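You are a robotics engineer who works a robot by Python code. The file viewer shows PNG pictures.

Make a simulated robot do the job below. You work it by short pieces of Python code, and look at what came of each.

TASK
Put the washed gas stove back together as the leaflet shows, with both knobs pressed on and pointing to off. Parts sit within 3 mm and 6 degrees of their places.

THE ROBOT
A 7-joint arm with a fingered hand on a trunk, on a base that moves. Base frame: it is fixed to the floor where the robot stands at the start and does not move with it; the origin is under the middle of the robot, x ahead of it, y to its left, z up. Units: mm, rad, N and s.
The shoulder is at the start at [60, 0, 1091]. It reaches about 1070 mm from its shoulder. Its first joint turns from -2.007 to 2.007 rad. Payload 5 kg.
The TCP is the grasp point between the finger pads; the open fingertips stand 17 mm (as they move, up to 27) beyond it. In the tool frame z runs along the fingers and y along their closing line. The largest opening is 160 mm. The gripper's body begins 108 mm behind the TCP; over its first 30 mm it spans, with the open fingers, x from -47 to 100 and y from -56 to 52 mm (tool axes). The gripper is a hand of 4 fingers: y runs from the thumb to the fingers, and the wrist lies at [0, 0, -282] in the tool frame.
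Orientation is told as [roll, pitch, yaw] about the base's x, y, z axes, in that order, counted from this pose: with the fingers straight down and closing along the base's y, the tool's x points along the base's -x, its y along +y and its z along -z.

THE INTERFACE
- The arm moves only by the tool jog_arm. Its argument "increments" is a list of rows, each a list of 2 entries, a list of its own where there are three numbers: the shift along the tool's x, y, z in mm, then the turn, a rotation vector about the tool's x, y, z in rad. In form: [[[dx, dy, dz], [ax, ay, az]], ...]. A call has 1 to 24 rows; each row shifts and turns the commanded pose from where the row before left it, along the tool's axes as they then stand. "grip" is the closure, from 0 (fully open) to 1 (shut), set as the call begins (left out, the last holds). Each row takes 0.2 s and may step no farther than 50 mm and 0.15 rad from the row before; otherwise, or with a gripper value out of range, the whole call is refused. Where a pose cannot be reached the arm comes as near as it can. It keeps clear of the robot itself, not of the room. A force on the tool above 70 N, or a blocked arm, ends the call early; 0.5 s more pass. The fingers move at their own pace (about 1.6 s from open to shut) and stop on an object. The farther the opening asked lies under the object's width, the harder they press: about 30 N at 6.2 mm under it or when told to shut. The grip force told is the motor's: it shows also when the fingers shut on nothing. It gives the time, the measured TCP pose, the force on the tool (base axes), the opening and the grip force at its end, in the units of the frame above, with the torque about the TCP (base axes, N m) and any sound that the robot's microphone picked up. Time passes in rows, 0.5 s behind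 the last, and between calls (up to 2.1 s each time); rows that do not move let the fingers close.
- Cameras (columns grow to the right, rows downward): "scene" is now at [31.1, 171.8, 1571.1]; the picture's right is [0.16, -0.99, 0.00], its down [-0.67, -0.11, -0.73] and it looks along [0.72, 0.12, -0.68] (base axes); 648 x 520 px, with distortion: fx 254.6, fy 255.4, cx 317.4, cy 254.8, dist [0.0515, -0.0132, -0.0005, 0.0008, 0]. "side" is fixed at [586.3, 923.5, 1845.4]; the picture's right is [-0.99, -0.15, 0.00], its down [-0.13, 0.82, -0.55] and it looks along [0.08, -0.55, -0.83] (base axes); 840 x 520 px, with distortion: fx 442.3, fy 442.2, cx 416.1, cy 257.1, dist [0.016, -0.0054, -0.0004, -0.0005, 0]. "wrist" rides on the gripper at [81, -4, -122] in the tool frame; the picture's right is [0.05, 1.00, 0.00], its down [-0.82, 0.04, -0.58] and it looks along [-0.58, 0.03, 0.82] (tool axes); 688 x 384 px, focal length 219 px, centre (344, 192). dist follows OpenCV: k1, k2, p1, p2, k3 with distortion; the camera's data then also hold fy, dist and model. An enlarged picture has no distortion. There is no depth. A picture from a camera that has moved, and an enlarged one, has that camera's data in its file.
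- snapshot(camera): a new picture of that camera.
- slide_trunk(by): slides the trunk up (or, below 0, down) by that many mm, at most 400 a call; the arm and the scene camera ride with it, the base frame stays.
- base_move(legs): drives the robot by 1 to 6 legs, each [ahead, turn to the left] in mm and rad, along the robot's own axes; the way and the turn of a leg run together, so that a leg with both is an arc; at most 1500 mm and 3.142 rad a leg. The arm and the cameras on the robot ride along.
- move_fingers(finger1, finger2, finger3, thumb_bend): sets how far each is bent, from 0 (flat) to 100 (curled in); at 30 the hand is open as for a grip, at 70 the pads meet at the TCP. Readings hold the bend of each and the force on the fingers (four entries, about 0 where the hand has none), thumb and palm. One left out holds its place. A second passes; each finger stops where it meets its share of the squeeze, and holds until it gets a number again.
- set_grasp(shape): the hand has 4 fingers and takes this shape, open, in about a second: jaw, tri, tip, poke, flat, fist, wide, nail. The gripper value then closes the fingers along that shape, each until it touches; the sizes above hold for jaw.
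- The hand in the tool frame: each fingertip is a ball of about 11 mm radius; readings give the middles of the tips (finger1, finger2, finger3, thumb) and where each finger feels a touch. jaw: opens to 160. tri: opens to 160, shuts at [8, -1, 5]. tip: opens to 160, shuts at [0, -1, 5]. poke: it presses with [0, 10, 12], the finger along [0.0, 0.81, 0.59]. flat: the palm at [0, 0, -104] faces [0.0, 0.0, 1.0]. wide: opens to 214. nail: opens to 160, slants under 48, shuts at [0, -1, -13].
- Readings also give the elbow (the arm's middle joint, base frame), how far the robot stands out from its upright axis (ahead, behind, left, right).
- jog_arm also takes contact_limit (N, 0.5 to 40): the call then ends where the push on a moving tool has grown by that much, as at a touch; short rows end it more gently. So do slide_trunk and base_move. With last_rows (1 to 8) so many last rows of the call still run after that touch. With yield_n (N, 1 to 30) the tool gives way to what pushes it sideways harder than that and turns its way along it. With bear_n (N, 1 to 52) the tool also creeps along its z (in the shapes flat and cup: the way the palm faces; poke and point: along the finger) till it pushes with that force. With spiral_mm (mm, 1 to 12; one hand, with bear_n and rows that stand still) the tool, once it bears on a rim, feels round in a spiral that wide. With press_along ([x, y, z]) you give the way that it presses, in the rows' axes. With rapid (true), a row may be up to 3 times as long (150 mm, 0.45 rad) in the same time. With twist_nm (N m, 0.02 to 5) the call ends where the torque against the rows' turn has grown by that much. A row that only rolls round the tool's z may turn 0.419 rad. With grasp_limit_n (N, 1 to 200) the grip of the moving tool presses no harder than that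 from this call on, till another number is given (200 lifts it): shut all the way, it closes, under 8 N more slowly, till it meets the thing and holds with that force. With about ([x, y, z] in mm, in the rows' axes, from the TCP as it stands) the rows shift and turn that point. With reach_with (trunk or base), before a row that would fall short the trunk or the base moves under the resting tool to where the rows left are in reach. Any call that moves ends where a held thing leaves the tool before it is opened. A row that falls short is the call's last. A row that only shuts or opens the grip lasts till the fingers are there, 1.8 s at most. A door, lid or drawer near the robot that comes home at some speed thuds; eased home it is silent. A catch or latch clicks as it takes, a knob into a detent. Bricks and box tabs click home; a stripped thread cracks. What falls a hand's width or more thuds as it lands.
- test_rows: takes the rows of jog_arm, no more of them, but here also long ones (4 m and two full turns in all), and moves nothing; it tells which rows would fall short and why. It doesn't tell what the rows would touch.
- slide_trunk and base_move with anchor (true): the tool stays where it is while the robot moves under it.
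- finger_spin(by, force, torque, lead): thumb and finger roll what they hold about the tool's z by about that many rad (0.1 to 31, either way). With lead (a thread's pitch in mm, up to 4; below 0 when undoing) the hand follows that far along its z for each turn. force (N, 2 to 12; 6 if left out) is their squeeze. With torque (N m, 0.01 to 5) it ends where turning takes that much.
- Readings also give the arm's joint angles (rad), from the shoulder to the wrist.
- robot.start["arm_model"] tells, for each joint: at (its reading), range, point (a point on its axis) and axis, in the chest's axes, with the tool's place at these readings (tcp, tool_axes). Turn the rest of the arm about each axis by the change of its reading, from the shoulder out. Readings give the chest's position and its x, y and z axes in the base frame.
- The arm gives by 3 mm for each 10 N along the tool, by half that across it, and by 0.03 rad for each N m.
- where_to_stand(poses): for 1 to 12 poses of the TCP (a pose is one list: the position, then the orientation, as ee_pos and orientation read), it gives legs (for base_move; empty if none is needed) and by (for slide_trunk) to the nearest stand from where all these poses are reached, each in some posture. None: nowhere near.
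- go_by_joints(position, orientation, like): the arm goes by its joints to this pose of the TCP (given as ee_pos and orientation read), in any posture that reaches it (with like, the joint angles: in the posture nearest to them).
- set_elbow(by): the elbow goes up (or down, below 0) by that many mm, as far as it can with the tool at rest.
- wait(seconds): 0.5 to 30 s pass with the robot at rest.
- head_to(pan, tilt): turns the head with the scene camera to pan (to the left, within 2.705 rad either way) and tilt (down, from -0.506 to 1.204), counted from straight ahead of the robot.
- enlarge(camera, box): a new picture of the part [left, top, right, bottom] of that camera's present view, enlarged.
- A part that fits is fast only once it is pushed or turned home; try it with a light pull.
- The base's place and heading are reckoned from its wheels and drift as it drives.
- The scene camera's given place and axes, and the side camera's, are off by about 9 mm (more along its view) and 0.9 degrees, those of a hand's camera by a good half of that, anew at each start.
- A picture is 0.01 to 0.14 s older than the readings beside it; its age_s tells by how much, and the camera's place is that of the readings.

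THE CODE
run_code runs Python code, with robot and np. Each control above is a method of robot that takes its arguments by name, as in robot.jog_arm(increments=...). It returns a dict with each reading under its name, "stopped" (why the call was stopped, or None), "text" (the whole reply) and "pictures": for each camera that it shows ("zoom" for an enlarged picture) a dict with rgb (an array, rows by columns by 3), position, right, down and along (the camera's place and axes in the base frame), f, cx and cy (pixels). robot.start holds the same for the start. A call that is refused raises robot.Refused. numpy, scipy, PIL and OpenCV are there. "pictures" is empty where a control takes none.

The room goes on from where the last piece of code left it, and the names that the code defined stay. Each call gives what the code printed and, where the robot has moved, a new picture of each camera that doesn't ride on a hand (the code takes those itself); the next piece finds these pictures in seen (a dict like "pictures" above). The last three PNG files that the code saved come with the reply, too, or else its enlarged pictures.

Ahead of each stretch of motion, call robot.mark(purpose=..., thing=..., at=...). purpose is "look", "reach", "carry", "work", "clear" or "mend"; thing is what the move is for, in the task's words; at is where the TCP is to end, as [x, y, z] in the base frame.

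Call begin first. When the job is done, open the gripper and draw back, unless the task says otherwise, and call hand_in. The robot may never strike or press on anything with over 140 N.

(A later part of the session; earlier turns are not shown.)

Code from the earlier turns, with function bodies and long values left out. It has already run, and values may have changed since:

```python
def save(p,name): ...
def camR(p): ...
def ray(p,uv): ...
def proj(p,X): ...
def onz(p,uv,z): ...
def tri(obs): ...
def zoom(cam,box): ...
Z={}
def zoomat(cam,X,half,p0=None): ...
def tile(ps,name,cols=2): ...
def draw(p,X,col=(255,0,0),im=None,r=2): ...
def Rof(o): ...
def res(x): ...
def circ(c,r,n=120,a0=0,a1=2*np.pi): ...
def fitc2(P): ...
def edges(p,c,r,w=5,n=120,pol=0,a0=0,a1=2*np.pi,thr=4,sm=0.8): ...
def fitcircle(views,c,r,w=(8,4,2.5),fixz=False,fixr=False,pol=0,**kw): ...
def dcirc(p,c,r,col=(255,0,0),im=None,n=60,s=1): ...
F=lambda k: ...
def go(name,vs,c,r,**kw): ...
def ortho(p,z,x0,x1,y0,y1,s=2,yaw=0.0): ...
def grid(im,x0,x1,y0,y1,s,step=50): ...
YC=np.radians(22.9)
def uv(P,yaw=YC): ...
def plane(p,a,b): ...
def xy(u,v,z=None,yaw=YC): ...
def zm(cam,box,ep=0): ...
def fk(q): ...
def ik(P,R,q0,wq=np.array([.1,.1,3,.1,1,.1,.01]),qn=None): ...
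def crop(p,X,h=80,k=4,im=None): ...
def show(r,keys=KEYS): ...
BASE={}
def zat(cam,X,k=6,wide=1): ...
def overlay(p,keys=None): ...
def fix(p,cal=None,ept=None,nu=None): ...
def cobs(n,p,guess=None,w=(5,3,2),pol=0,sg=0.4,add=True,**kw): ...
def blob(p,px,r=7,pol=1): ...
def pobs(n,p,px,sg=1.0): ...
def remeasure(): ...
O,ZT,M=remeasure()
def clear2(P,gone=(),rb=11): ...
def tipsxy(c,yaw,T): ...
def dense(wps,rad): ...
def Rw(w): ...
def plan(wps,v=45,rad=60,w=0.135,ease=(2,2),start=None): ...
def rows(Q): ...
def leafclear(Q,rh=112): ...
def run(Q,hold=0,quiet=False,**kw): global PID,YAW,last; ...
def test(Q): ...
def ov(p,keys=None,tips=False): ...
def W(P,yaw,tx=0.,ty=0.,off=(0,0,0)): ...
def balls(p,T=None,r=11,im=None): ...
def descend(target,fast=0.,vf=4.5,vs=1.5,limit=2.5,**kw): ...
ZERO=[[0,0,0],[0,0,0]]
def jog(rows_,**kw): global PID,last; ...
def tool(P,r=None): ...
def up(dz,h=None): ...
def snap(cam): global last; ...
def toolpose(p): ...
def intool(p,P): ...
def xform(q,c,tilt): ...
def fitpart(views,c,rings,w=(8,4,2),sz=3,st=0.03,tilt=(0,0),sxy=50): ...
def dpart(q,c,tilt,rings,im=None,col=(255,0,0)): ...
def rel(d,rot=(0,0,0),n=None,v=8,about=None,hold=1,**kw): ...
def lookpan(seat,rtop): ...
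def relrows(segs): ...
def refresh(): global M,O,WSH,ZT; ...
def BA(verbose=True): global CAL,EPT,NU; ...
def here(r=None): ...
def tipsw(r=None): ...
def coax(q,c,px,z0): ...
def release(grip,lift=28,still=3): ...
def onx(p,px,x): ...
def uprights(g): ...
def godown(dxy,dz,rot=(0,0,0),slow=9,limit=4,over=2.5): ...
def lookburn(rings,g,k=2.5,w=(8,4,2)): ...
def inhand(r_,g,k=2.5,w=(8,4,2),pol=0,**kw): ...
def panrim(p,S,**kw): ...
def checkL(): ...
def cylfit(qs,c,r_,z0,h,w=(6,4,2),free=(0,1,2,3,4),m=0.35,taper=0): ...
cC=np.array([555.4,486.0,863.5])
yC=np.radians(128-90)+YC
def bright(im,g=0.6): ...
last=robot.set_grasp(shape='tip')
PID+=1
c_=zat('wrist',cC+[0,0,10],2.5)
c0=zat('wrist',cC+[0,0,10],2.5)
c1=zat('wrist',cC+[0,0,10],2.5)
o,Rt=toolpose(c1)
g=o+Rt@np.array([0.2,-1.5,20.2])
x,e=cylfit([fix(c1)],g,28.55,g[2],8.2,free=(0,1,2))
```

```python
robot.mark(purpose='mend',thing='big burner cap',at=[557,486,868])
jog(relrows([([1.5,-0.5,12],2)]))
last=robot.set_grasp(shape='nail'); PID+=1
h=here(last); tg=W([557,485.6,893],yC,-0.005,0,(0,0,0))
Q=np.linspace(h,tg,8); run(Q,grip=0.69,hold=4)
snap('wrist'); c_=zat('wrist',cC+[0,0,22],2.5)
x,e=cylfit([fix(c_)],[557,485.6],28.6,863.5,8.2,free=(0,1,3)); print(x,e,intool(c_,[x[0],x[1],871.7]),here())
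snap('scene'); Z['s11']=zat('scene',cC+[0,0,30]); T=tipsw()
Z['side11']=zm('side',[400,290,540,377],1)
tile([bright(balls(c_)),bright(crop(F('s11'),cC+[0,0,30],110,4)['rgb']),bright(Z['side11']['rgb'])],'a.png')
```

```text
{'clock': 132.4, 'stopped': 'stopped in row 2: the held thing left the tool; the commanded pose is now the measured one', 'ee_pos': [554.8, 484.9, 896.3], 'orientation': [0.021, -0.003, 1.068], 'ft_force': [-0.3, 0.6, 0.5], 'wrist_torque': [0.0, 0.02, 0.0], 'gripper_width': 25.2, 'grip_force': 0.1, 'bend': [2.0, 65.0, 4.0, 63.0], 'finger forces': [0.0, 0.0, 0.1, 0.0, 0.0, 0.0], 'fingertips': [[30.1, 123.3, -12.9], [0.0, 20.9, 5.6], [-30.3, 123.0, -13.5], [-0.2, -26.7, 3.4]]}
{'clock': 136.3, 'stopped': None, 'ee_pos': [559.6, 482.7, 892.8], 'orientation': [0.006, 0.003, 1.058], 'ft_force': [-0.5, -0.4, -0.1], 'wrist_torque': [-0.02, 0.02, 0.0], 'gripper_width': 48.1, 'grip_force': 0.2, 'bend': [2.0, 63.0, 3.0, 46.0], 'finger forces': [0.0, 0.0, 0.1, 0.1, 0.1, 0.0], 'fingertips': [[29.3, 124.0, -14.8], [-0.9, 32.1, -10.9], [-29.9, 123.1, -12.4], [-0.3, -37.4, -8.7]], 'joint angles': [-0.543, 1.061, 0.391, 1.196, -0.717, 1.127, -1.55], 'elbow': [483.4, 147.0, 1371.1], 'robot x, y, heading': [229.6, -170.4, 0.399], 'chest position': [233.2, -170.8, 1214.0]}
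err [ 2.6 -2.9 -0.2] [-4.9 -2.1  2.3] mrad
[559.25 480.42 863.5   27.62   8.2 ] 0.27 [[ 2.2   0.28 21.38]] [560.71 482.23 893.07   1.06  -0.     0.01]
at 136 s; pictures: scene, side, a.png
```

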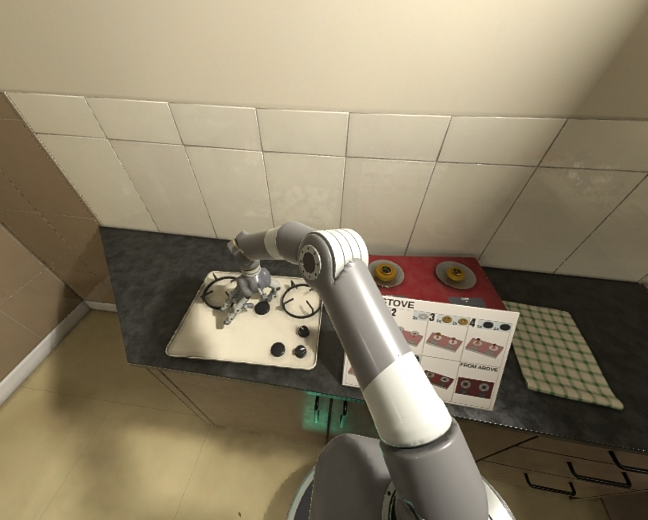

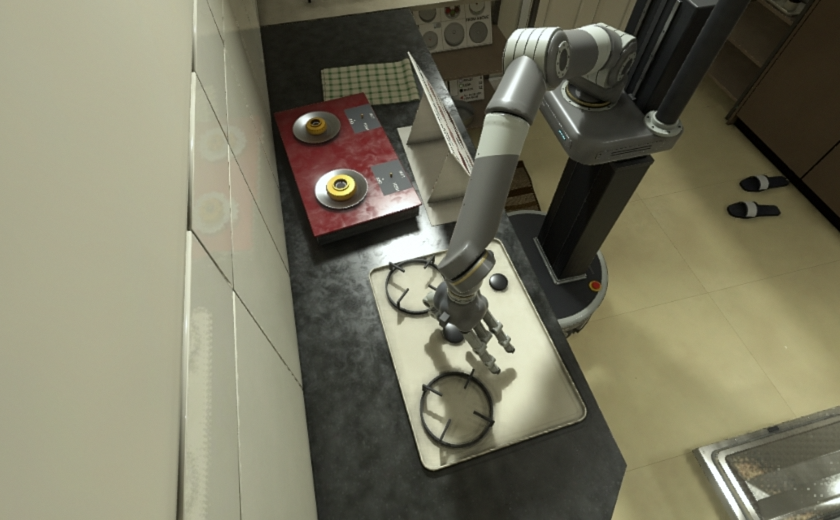

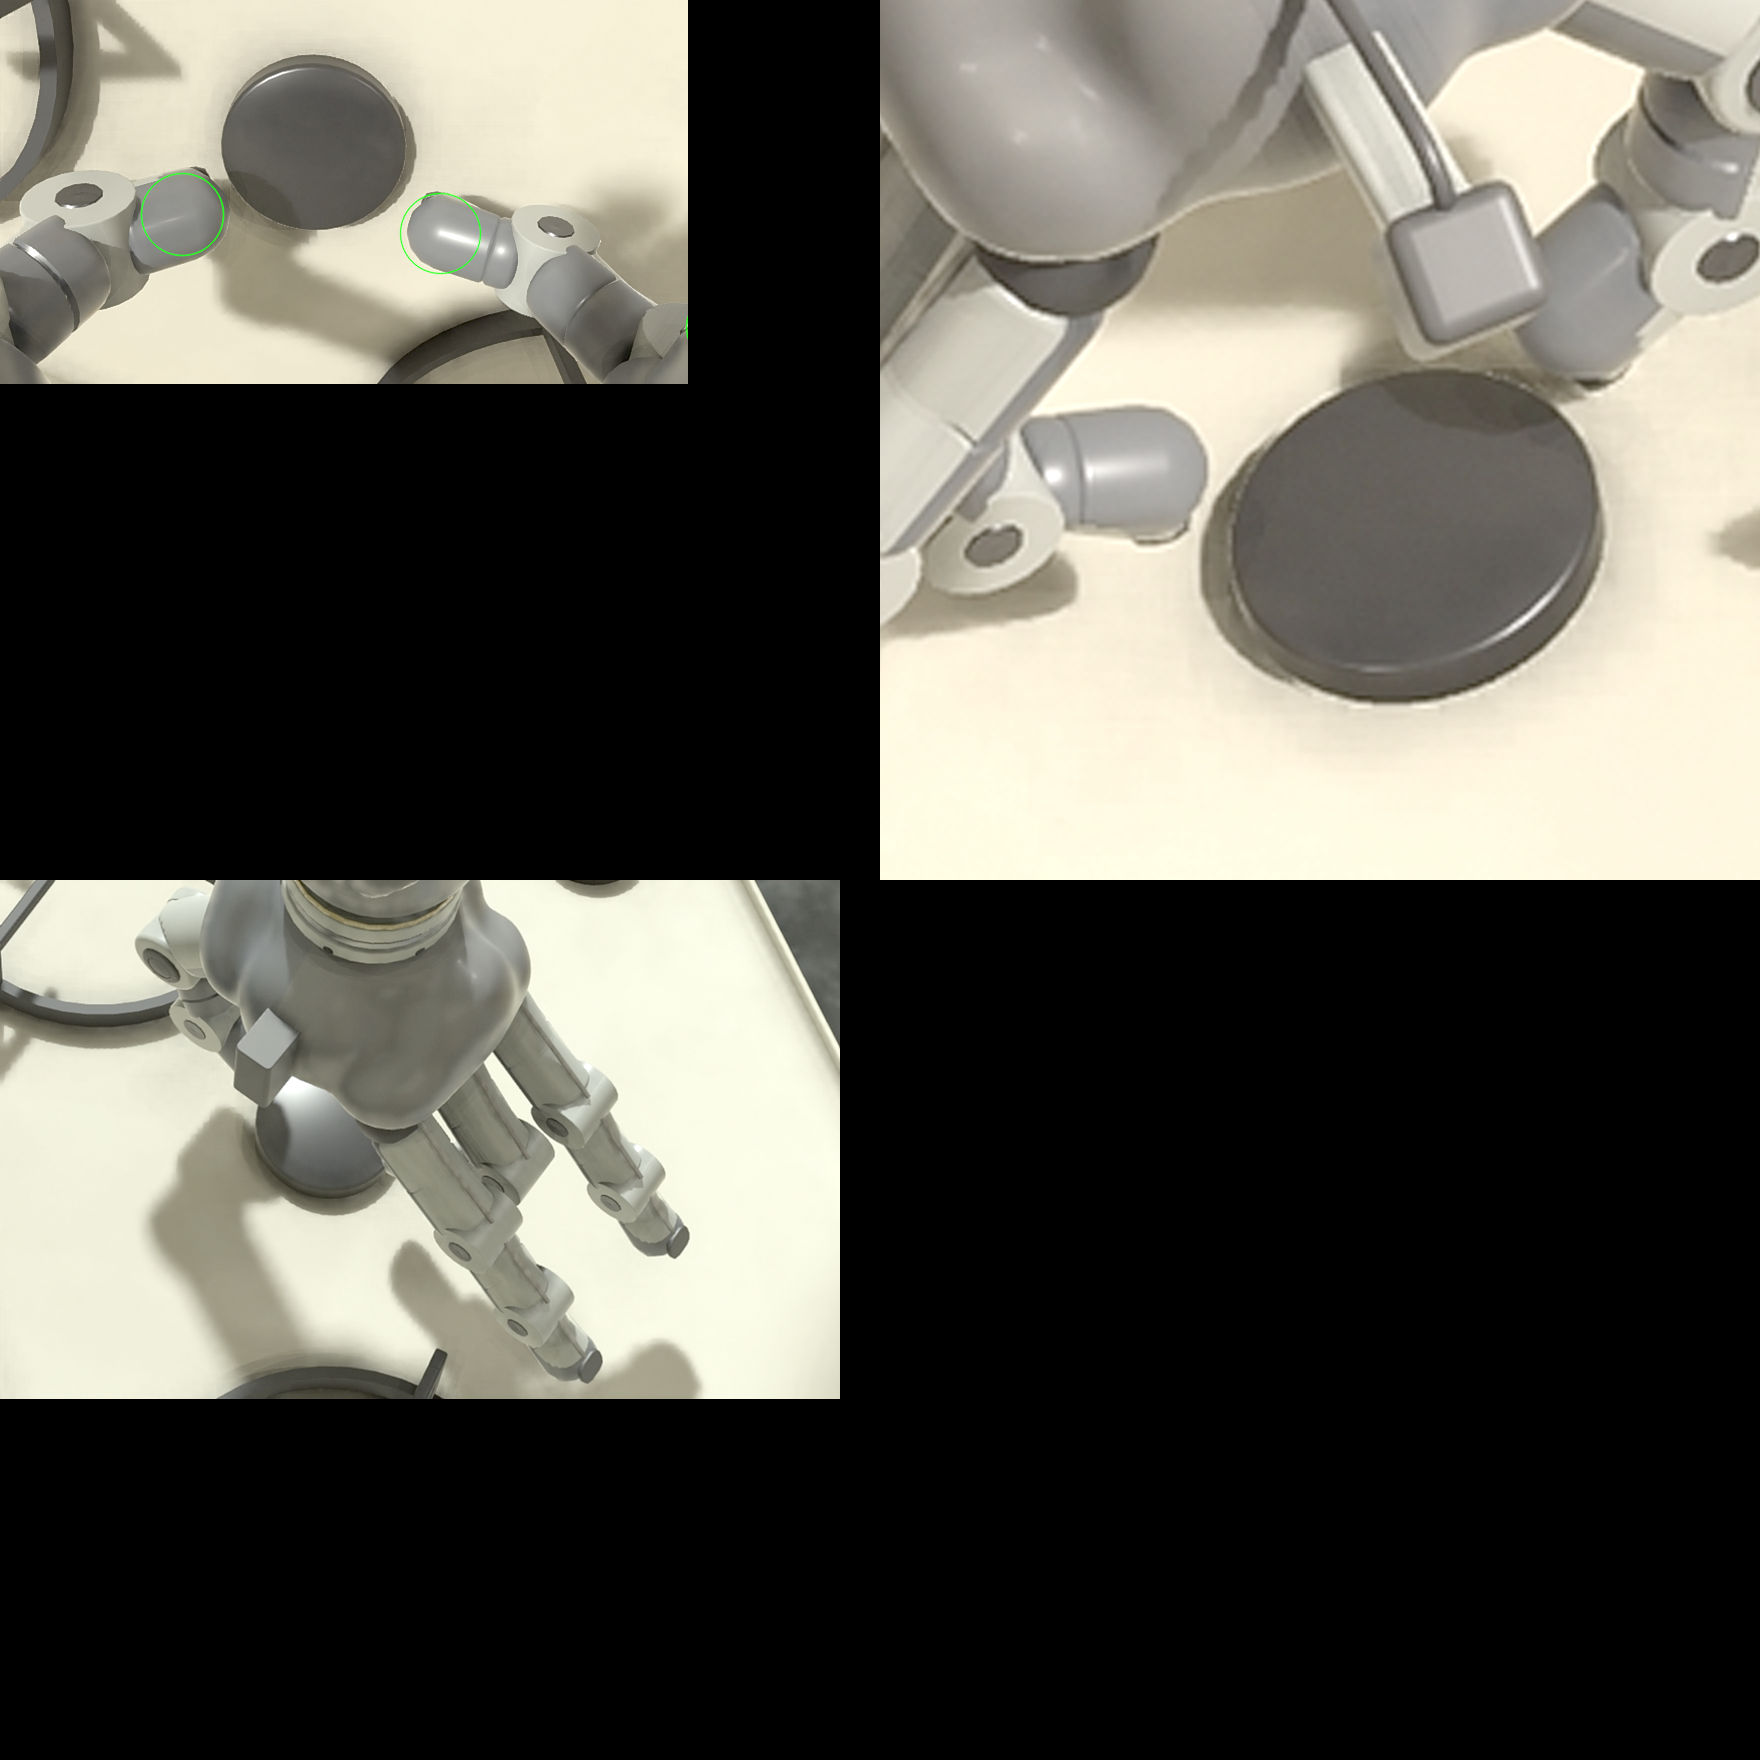

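```python
Z['side_tray2']=zm('side',[360,220,600,480],1); Z['scene_tray2']=zat('scene',xy(680,250,865),3.4)
b=(470,900,-40,530)
i1=ortho(F('side_tray'),ZT+10,*b,1.5,YC); i2=ortho(F('side_tray2'),ZT+10,*b,1.5,YC); i3=ortho(F('scene_tray2'),ZT+10,*b,1.5,YC)
tile([grid(i1,*b,1.5),grid(i2,*b,1.5),grid(i3,*b,1.5),((i1.astype(int)+i2)//2).astype(np.uint8)],'a.png')
```

```text
at 136 s; pictures: a.png
```

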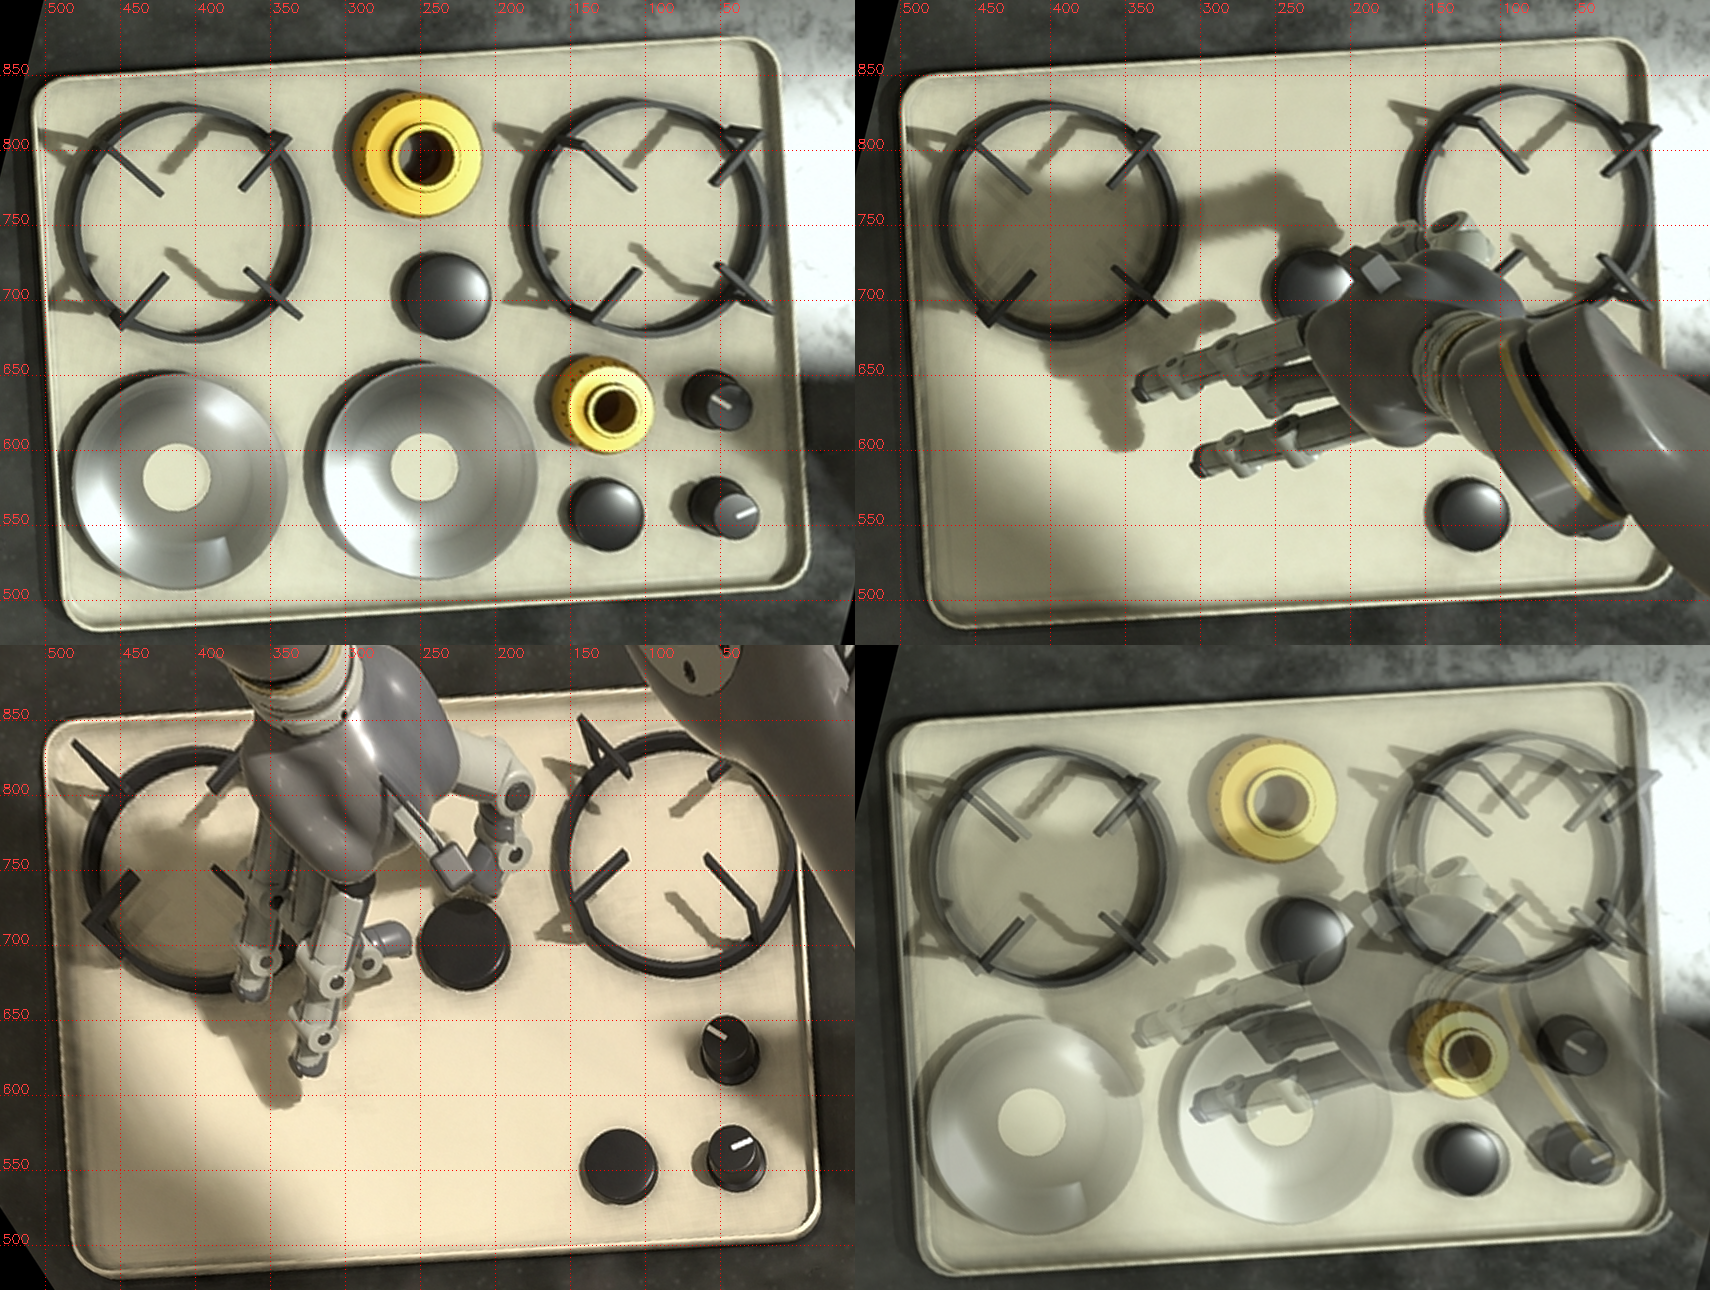

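```python
g=onz(fix(c_),(314,146),870)[0]; c_=zat('wrist',g+[0,0,10],2.5)
x,e=cylfit([fix(c_)],g,28.6,863.5,8.2,w=(10,6,3,2),free=(0,1,3)); print(x,e,intool(c_,[x[0],x[1],871.7]),here())
T=tipsw(); a=zat('wrist',T[1]+[0,0,0],6); b=zat('wrist',T[3]+[0,0,0],6)
tile([bright(balls(b)),bright(balls(a)),dcirc(fix(c_),[x[0],x[1],871.7],28.6)],'a.png')
```

```text
[561.39 477.04 863.5   28.42   8.2 ] 0.07 [[ 4.11 -3.24 21.37]] [560.71 482.23 893.07   1.06  -0.     0.01]
at 136 s; pictures: a.png
```

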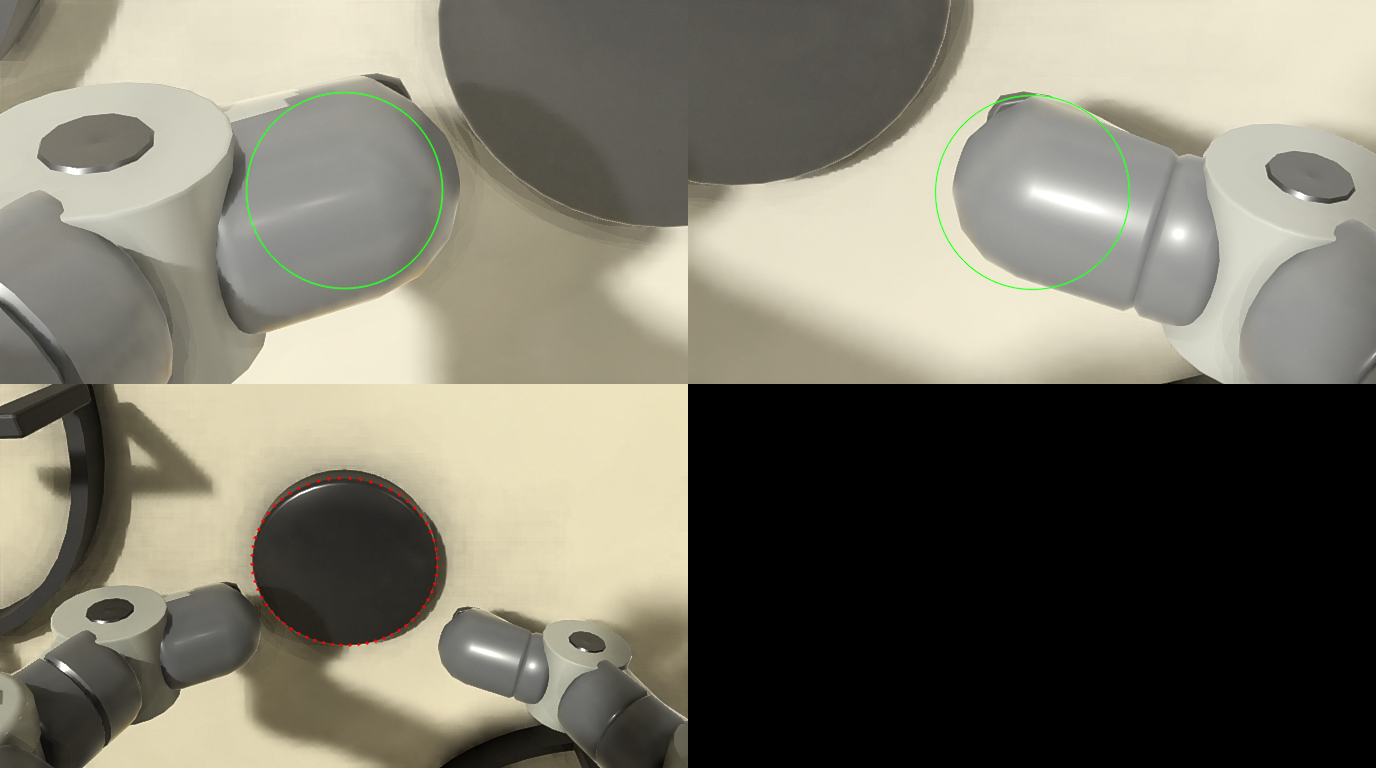

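```python
for xx in(4.5,6):
    print(xx,'thumb nail',onx(b,[(411,99),(401,78),(367,73)],xx).tolist()); print('finger nail',onx(a,[(299,119),(312,97),(337,91)],xx).tolist())
print('fronts',onx(b,[(459,180)],0),onx(a,[(265,185)],0))
print('distal joints',onx(b,[(95,142)],12),onx(a,[(622,175)],11))
```

```text
4.5 thumb nail [[4.5, -31.94052481249481, 3.7870969302243225], [4.5, -34.02046142555396, 8.611100344655426], [4.5, -38.24364355649117, 9.418757499900977]]
finger nail [[4.5, 26.98070495352038, -4.481351054073556], [4.5, 29.161681416152298, 0.4732202645549819], [4.5, 32.36152269010589, 2.1084639098763773]]
6 thumb nail [[6.0, -31.359602896798577, 1.2439289915726306], [6.0, -33.40003708662456, 5.976314313722128], [6.0, -37.5430120002458, 6.768632340566626]]
finger nail [[6.0, 26.44258730761534, -6.867483566882711], [6.0, 28.582142385216798, -2.0070101029380965], [6.0, 31.721211862814165, -0.4028232149049984]]
fronts [[  0.   -25.08  -6.03]] [[  0.    22.93 -11.43]]
distal joints [[ 12.   -57.86 -20.15]] [[ 11.    56.32 -22.48]]
at 136 s; pictures: none, as the robot has not moved
```

```python
jog([[[2.1,-0.6,4],[0.025,0,0]],[[2.0,0.0,4],[0.025,0,0]],[[0,0.2,4],[0,0,0]],[[0,0.2,4],[0,0,0]]],contact_limit=3)
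snap('wrist'); c_=zat('wrist',np.r_[x[:2],873],2.5)
x,e=cylfit([fix(c_)],x,28.5,863.5,8.2,w=(10,6,3,2),free=(0,1,3),m=0.6); print(x,e,intool(c_,[x[0],x[1],871.7]),here())
snap('scene'); Z['s11']=zat('scene',cC+[0,0,30])
tile([bright(balls(c_)),bright(crop(F('s11'),np.r_[x[:2],875],110,4)['rgb'])],'a.png')
```

```text
{'clock': 137.4, 'stopped': None, 'ee_pos': [559.6, 480.1, 876.9], 'orientation': [-0.046, -0.002, 1.059], 'ft_force': [-0.2, -1.2, -1.0], 'wrist_torque': [-0.01, 0.03, 0.01], 'gripper_width': 49.8, 'grip_force': 0.2, 'bend': [2.0, 62.0, 1.0, 44.0], 'finger forces': [0.0, 0.0, 0.0, 0.0, 0.1, 0.0], 'fingertips': [[29.3, 124.0, -14.8], [-0.2, 35.1, -11.6], [-29.7, 124.9, -15.3], [0.0, -36.8, -13.0]]}
[561.19 478.01 863.5   28.5    8.2 ] 0.05 [[ 0.69 -1.8   5.71]] [559.72 479.63 877.32   1.06  -0.02  -0.04]
at 137 s; pictures: scene, side, a.png
```

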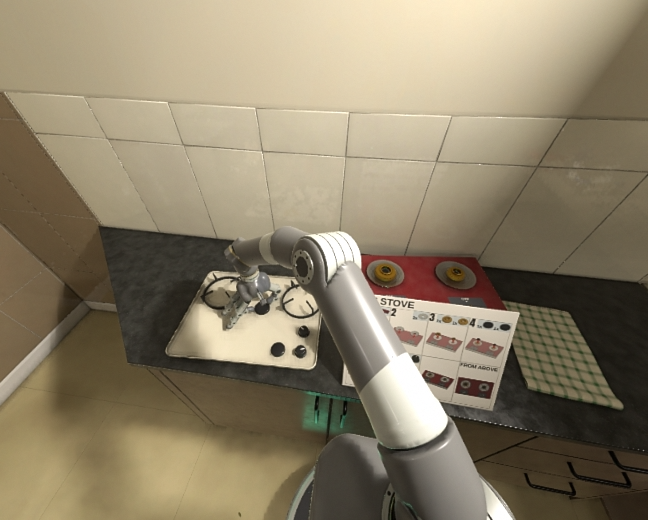

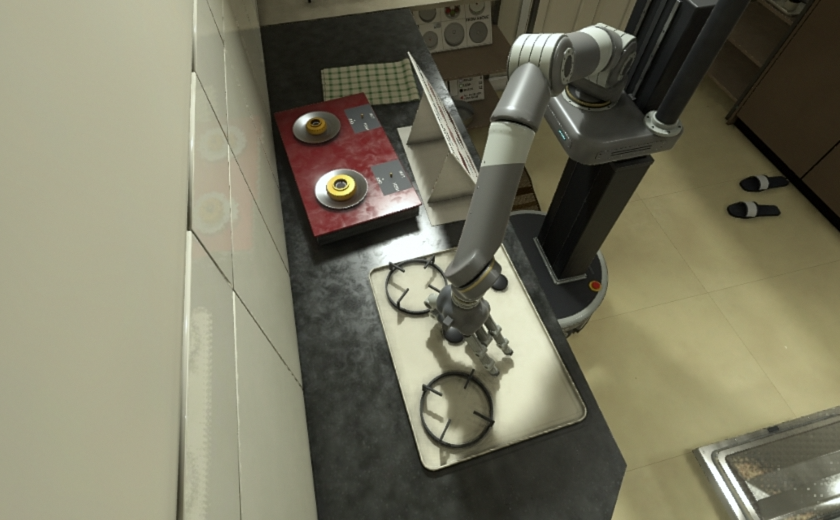

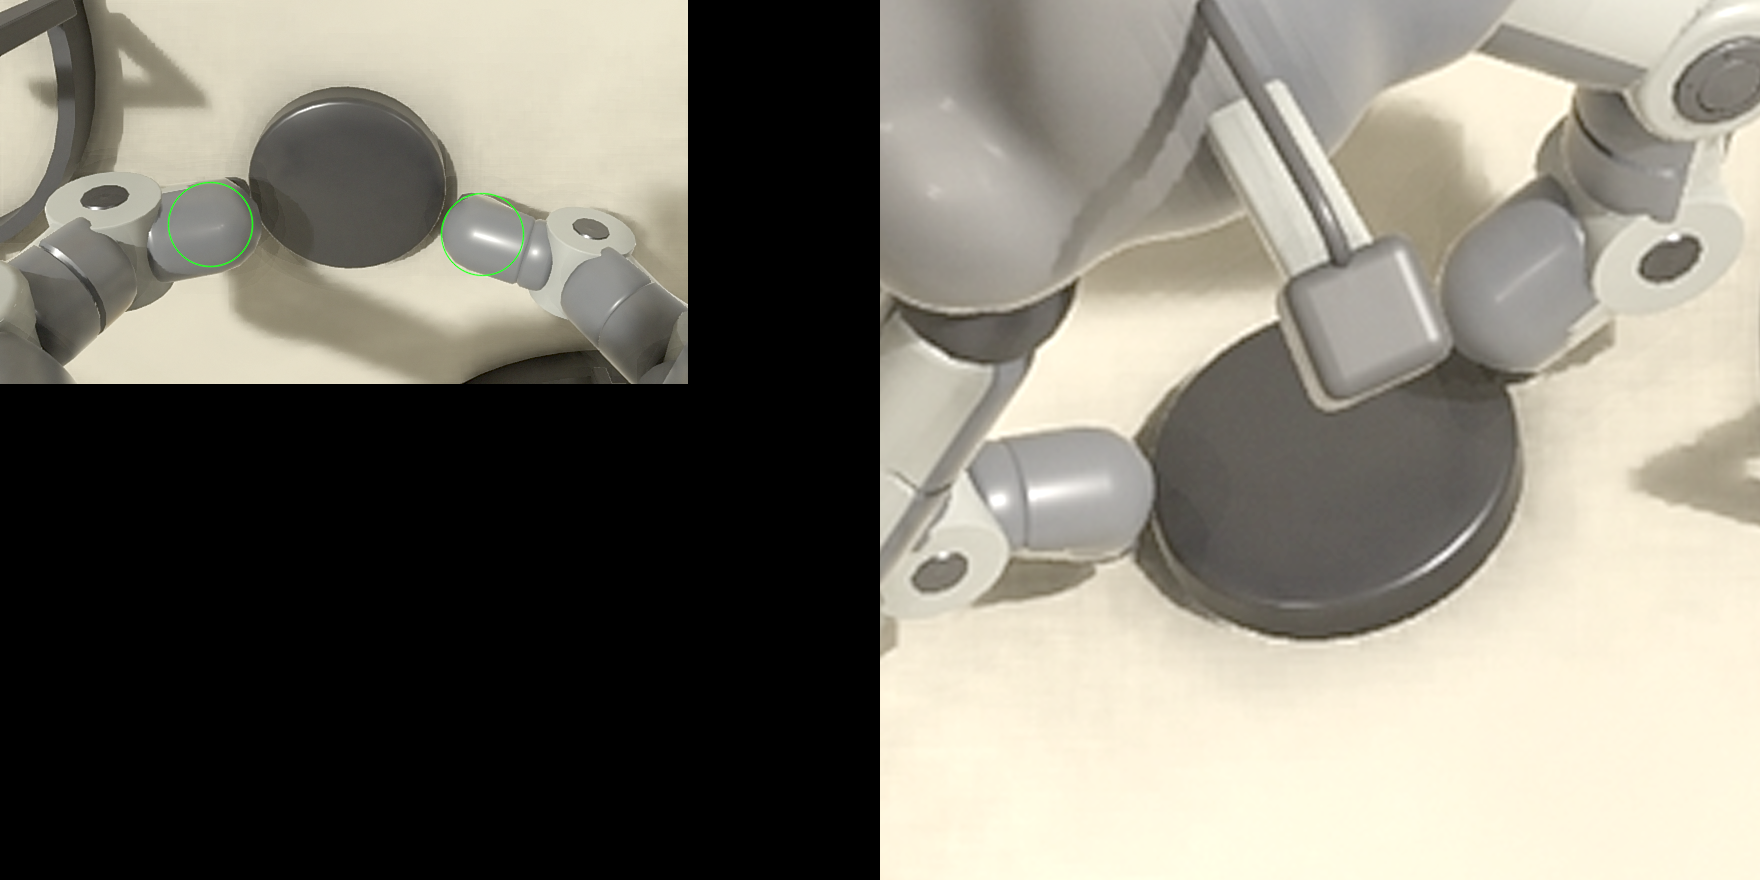

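```python
T=tipsw(); a=zat('wrist',T[1],6); b=zat('wrist',T[3],6)
tile([bright(balls(b)),bright(balls(a))],'a.png')
```

```text
at 137 s; pictures: a.png
```

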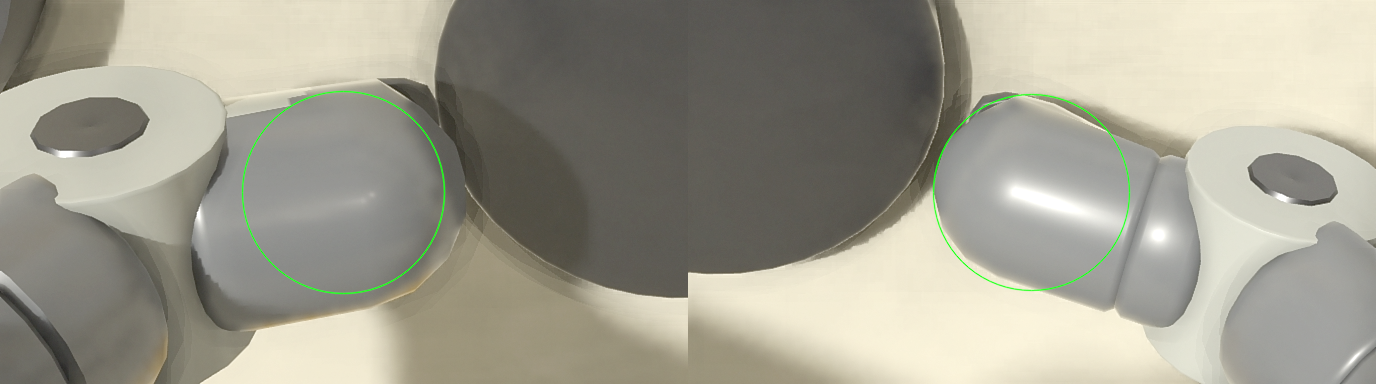

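```python
for xx in(4.5,6):
    print(xx,'thumb nail',onx(b,[(438,108),(427,85),(403,78)],xx).round(1).tolist()); print('finger nail',onx(a,[(281,112),(292,101),(318,91)],xx).round(1).tolist())
print('fronts',onx(b,[(466,190)],0),onx(a,[(246,185)],0))
print('distal joints',onx(b,[(90,124)],12),onx(a,[(604,177)],11))
```

```text
4.5 thumb nail [[4.5, -28.1, -1.9], [4.5, -30.3, 3.1], [4.5, -33.3, 4.4]]
finger nail [[4.5, 28.6, -2.9], [4.5, 30.2, -0.3], [4.5, 33.7, 2.2]]
6 thumb nail [[6.0, -27.6, -4.4], [6.0, -29.7, 0.5], [6.0, -32.7, 1.9]]
finger nail [[6.0, 28.0, -5.3], [6.0, 29.6, -2.8], [6.0, 33.0, -0.3]]
fronts [[  0.   -23.75 -11.5 ]] [[  0.    24.16 -11.33]]
distal joints [[ 12.   -58.68 -20.2 ]] [[ 11.    57.44 -22.74]]
at 137 s; pictures: none, as the robot has not moved
```

```python
jog([[[0.7,-1.2,-0.5],[-0.016,0,0]],[[0,-0.4,0],[-0.015,0,0]],ZERO,ZERO]+[[[0,0,1.6],[0,0,0]]]*3+[[[0,0,1.0],[0,0,0]]]*7,grip=0.663,contact_limit=4)
snap('wrist'); c_=zat('wrist',np.r_[x[:2],873],2.5)
x,e=cylfit([fix(c_)],x,28.5,863.5,8.2,w=(10,6,3,2),free=(0,1,3),m=0.8); print(x,e,intool(c_,[x[0],x[1],871.7]),here())
snap('scene'); Z['s11']=zat('scene',cC+[0,0,30])
tile([bright(balls(c_)),bright(crop(F('s11'),np.r_[x[:2],875],110,4)['rgb'])],'a.png')
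```

```text
{'clock': 140.8, 'stopped': "stopped in row 14: the force on the tool changed by as much as was asked; the commanded pose now lies on the row's line, as far along as the tool got", 'ee_pos': [561.5, 476.8, 868.4], 'orientation': [-0.02, -0.001, 1.058], 'ft_force': [0.1, -0.6, 0.4], 'wrist_torque': [0.03, 0.01, 0.0], 'gripper_width': 53.2, 'grip_force': 0.1, 'bend': [2.0, 59.0, 1.0, 42.0], 'finger forces': [0.0, 1.2, 0.0, 0.0, 0.3, 0.0], 'fingertips': [[29.3, 124.0, -14.8], [0.1, 37.1, -6.5], [-29.7, 124.9, -15.3], [-0.1, -38.3, -12.5]], 'touch': [None, [-0.8, 32.5, 2.9], None, None]}
[562.08 478.12 863.5   28.67   8.2 ] 0.03 [[-0.61 -0.57 -2.01]] [561.31 477.85 869.68   1.06  -0.01  -0.02]
at 141 s; pictures: scene, side, a.png
```

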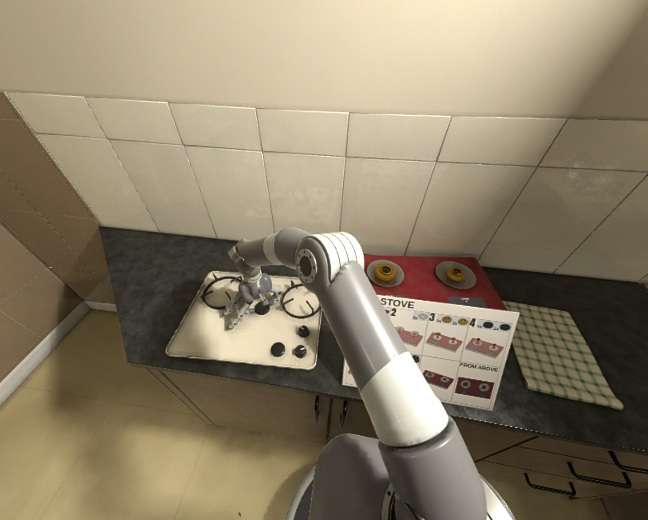

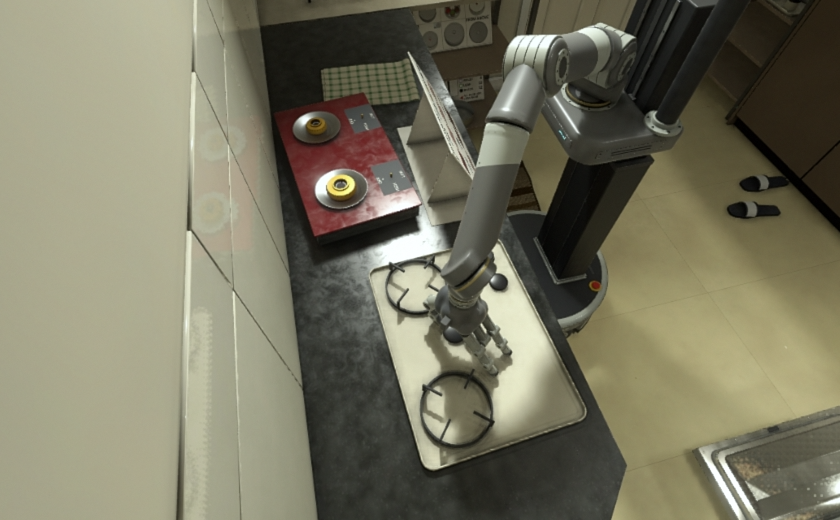

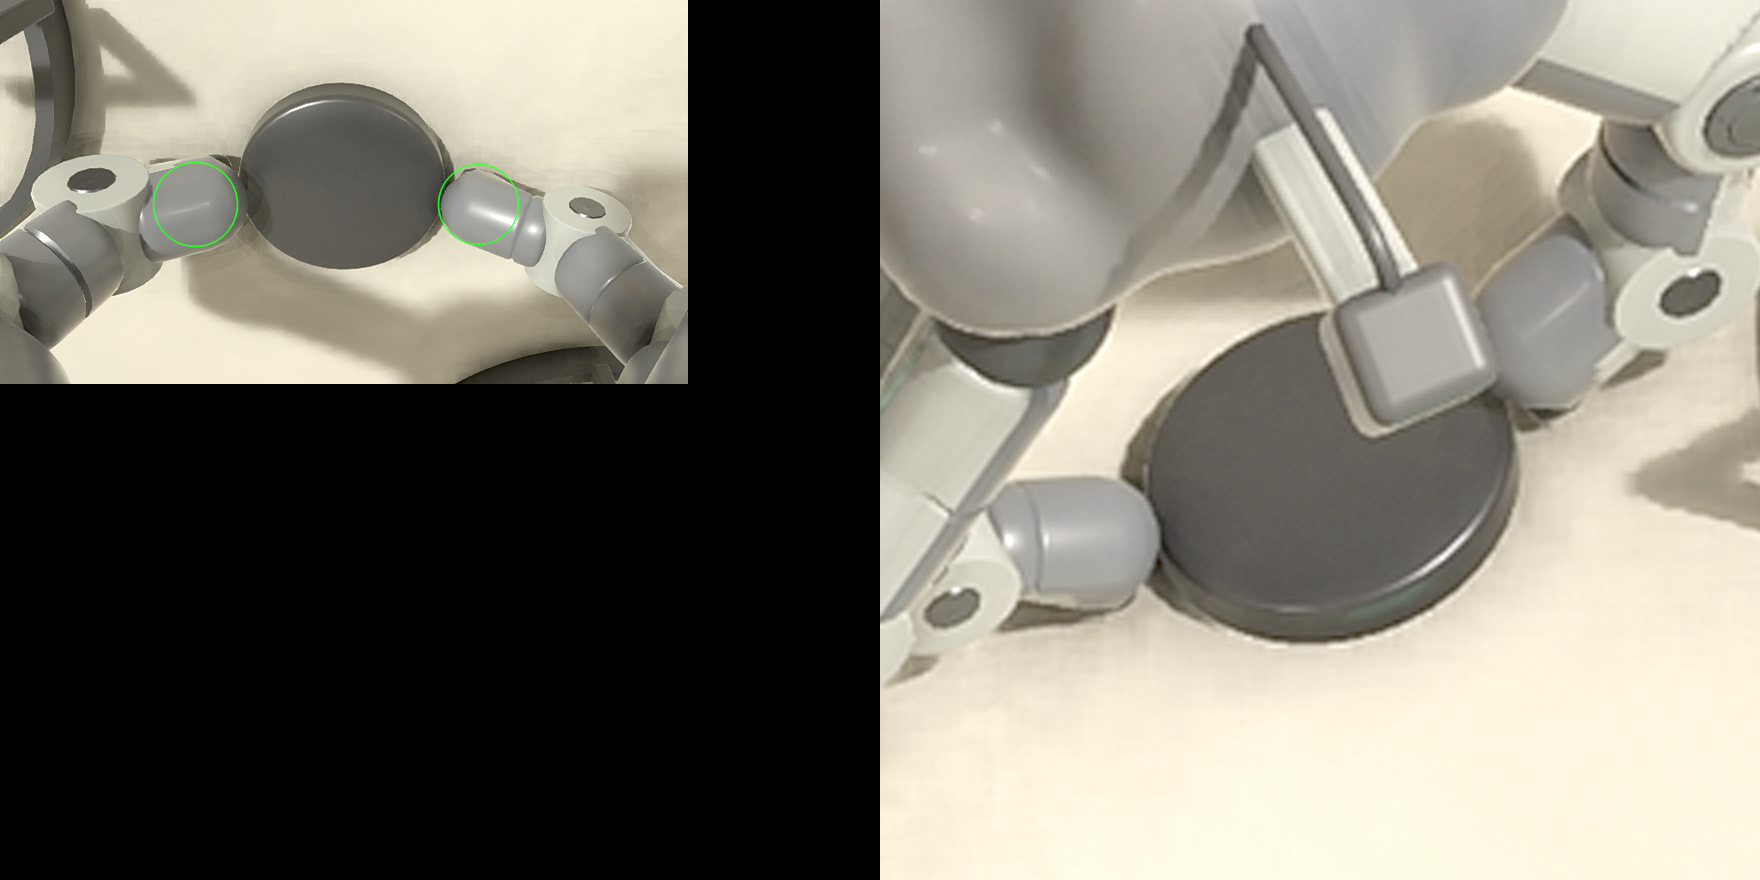

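```python
jog([ZERO]*10,grip=1,grasp_limit_n=5,bear_n=3)
snap('wrist'); c_=zat('wrist',np.r_[x[:2],873],2.5)
x,e=cylfit([fix(c_)],x,28.5,863.5,8.2,w=(10,6,3,2),free=(0,1,3),m=0.8); print(x,e,intool(c_,[x[0],x[1],871.7]),here())
snap('scene'); Z['s11']=zat('scene',cC+[0,0,30])
tile([bright(balls(c_)),bright(crop(F('s11'),np.r_[x[:2],875],110,4)['rgb'])],'a.png')
```

```text
{'clock': 143.6, 'stopped': None, 'ee_pos': [559.9, 478.3, 873.3], 'orientation': [-0.003, 0.0, 1.062], 'ft_force': [-1.9, 0.9, 3.7], 'wrist_torque': [0.23, 0.42, 0.01], 'gripper_width': 49.4, 'grip_force': 5.0, 'bend': [18.0, 62.0, 17.0, 46.0], 'finger forces': [2.3, 4.5, 2.0, 0.0, 4.3, 0.0], 'fingertips': [[30.1, 106.2, -0.8], [-0.6, 34.1, -10.0], [-30.0, 106.3, -0.5], [0.8, -35.9, -12.9]], 'touch': [[29.9, 105.6, 7.8], [-0.7, 29.5, 0.2], [-30.1, 107.5, 7.8], [2.4, -28.1, -0.6]]}
[558.76 480.67 863.5   29.02   8.2 ] 0.13 [[-1.35  0.87  0.49]] [558.86 479.06 872.19   1.06  -0.    -0.  ]
at 144 s; pictures: scene, side, a.png
```

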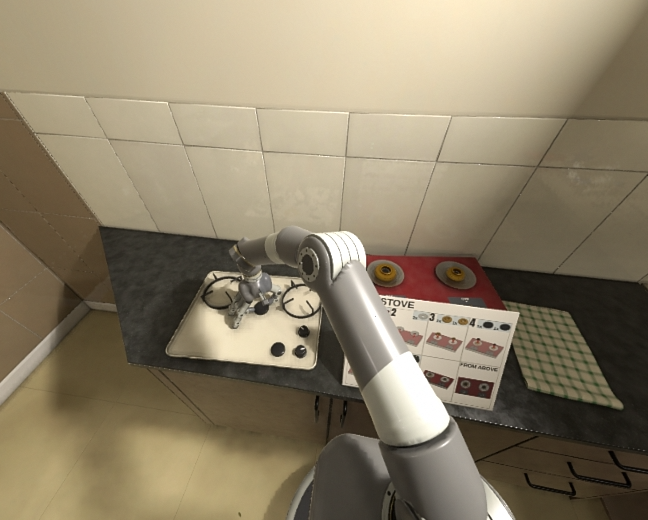

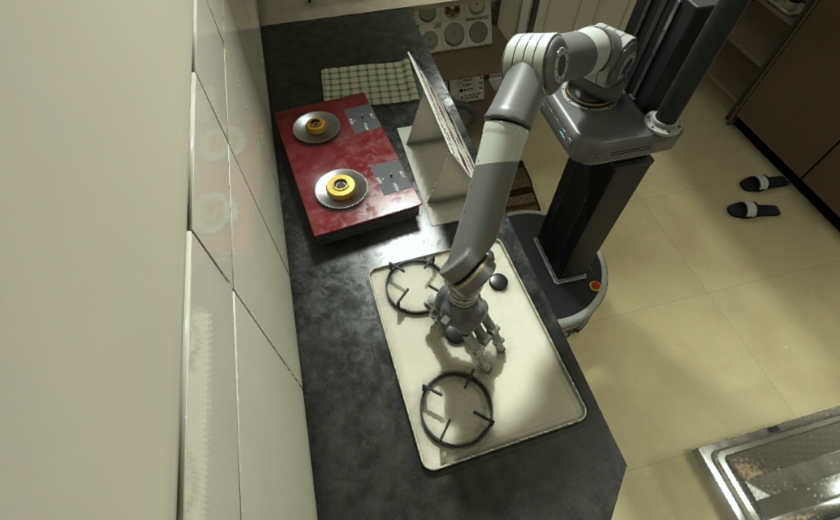

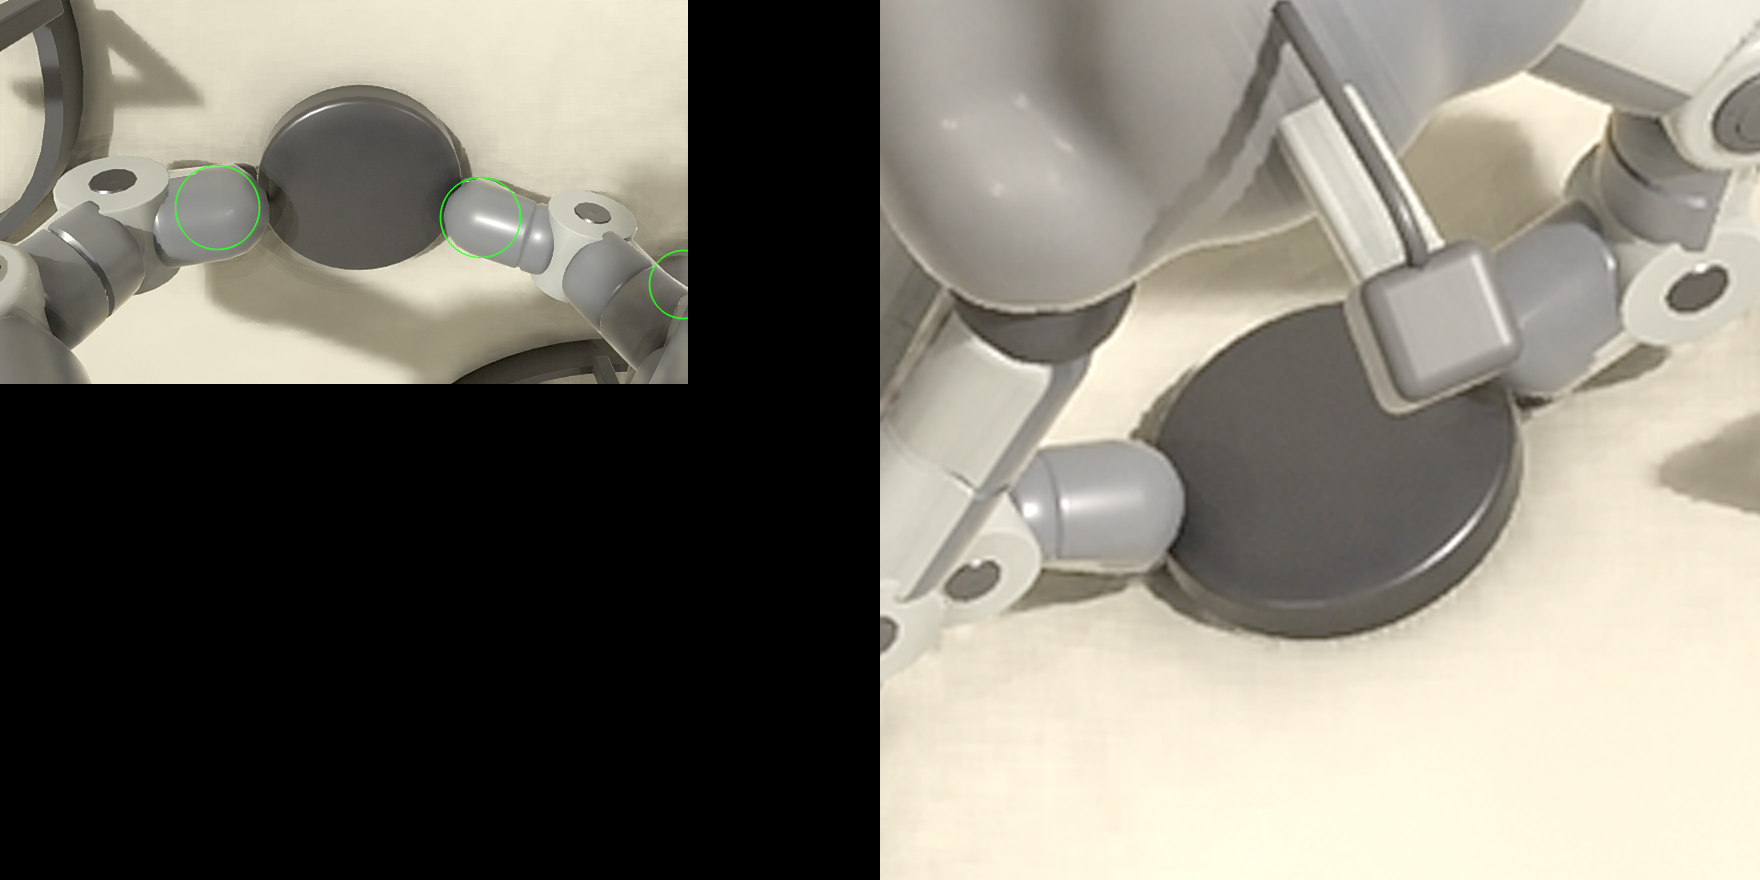

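```python
jog(relrows([([0,0,2.4],2),([0,0,5],3)])+[ZERO])
def capfit(r_,g,k=2.5,m=0.7):
    snap('wrist'); o,Rt=toolpose(BASE['wrist']); G=o+Rt@np.array(g,float); p=zat('wrist',G,k); q=fix(p)
    x,e=cylfit([q],G,r_,G[2]-8.2,8.2,w=(10,6,3,2),free=(0,1,2),m=m); top=np.array([x[0],x[1],x[2]+8.2]); print('cap',x,e,'top in tool',intool(p,top)[0],here())
    return p,top
c_,top=capfit(28.6,[-0.5,0.5,-1.5])
snap('scene'); Z['s11']=zat('scene',cC+[0,0,30])
tile([bright(balls(c_,im=dcirc(fix(c_),top,28.6))),bright(crop(F('s11'),np.r_[x[:2],875],110,4)['rgb'])],'a.png')
```

```text
{'clock': 144.9, 'stopped': None, 'ee_pos': [561.5, 476.4, 877.9], 'orientation': [-0.019, 0.003, 1.051], 'ft_force': [-0.4, 0.0, -0.3], 'wrist_torque': [0.02, 0.04, -0.01], 'gripper_width': 49.4, 'grip_force': 5.1, 'bend': [22.0, 62.0, 20.0, 46.0], 'finger forces': [0.4, 4.5, 0.1, 0.0, 4.4, 0.0], 'fingertips': [[30.1, 100.9, 1.3], [-0.6, 34.1, -10.0], [-29.7, 103.7, 0.5], [0.8, -35.9, -12.9]], 'touch': [[30.3, 101.0, 12.0], [-0.9, 28.8, 0.3], None, [1.8, -28.1, -1.1]]}
cap [562.   477.89 870.01  28.6    8.2 ] 0.13 top in tool [-0.69  0.39 -0.55] [562.   477.09 877.67   1.05  -0.01  -0.01]
at 145 s; pictures: scene, side, a.png
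```

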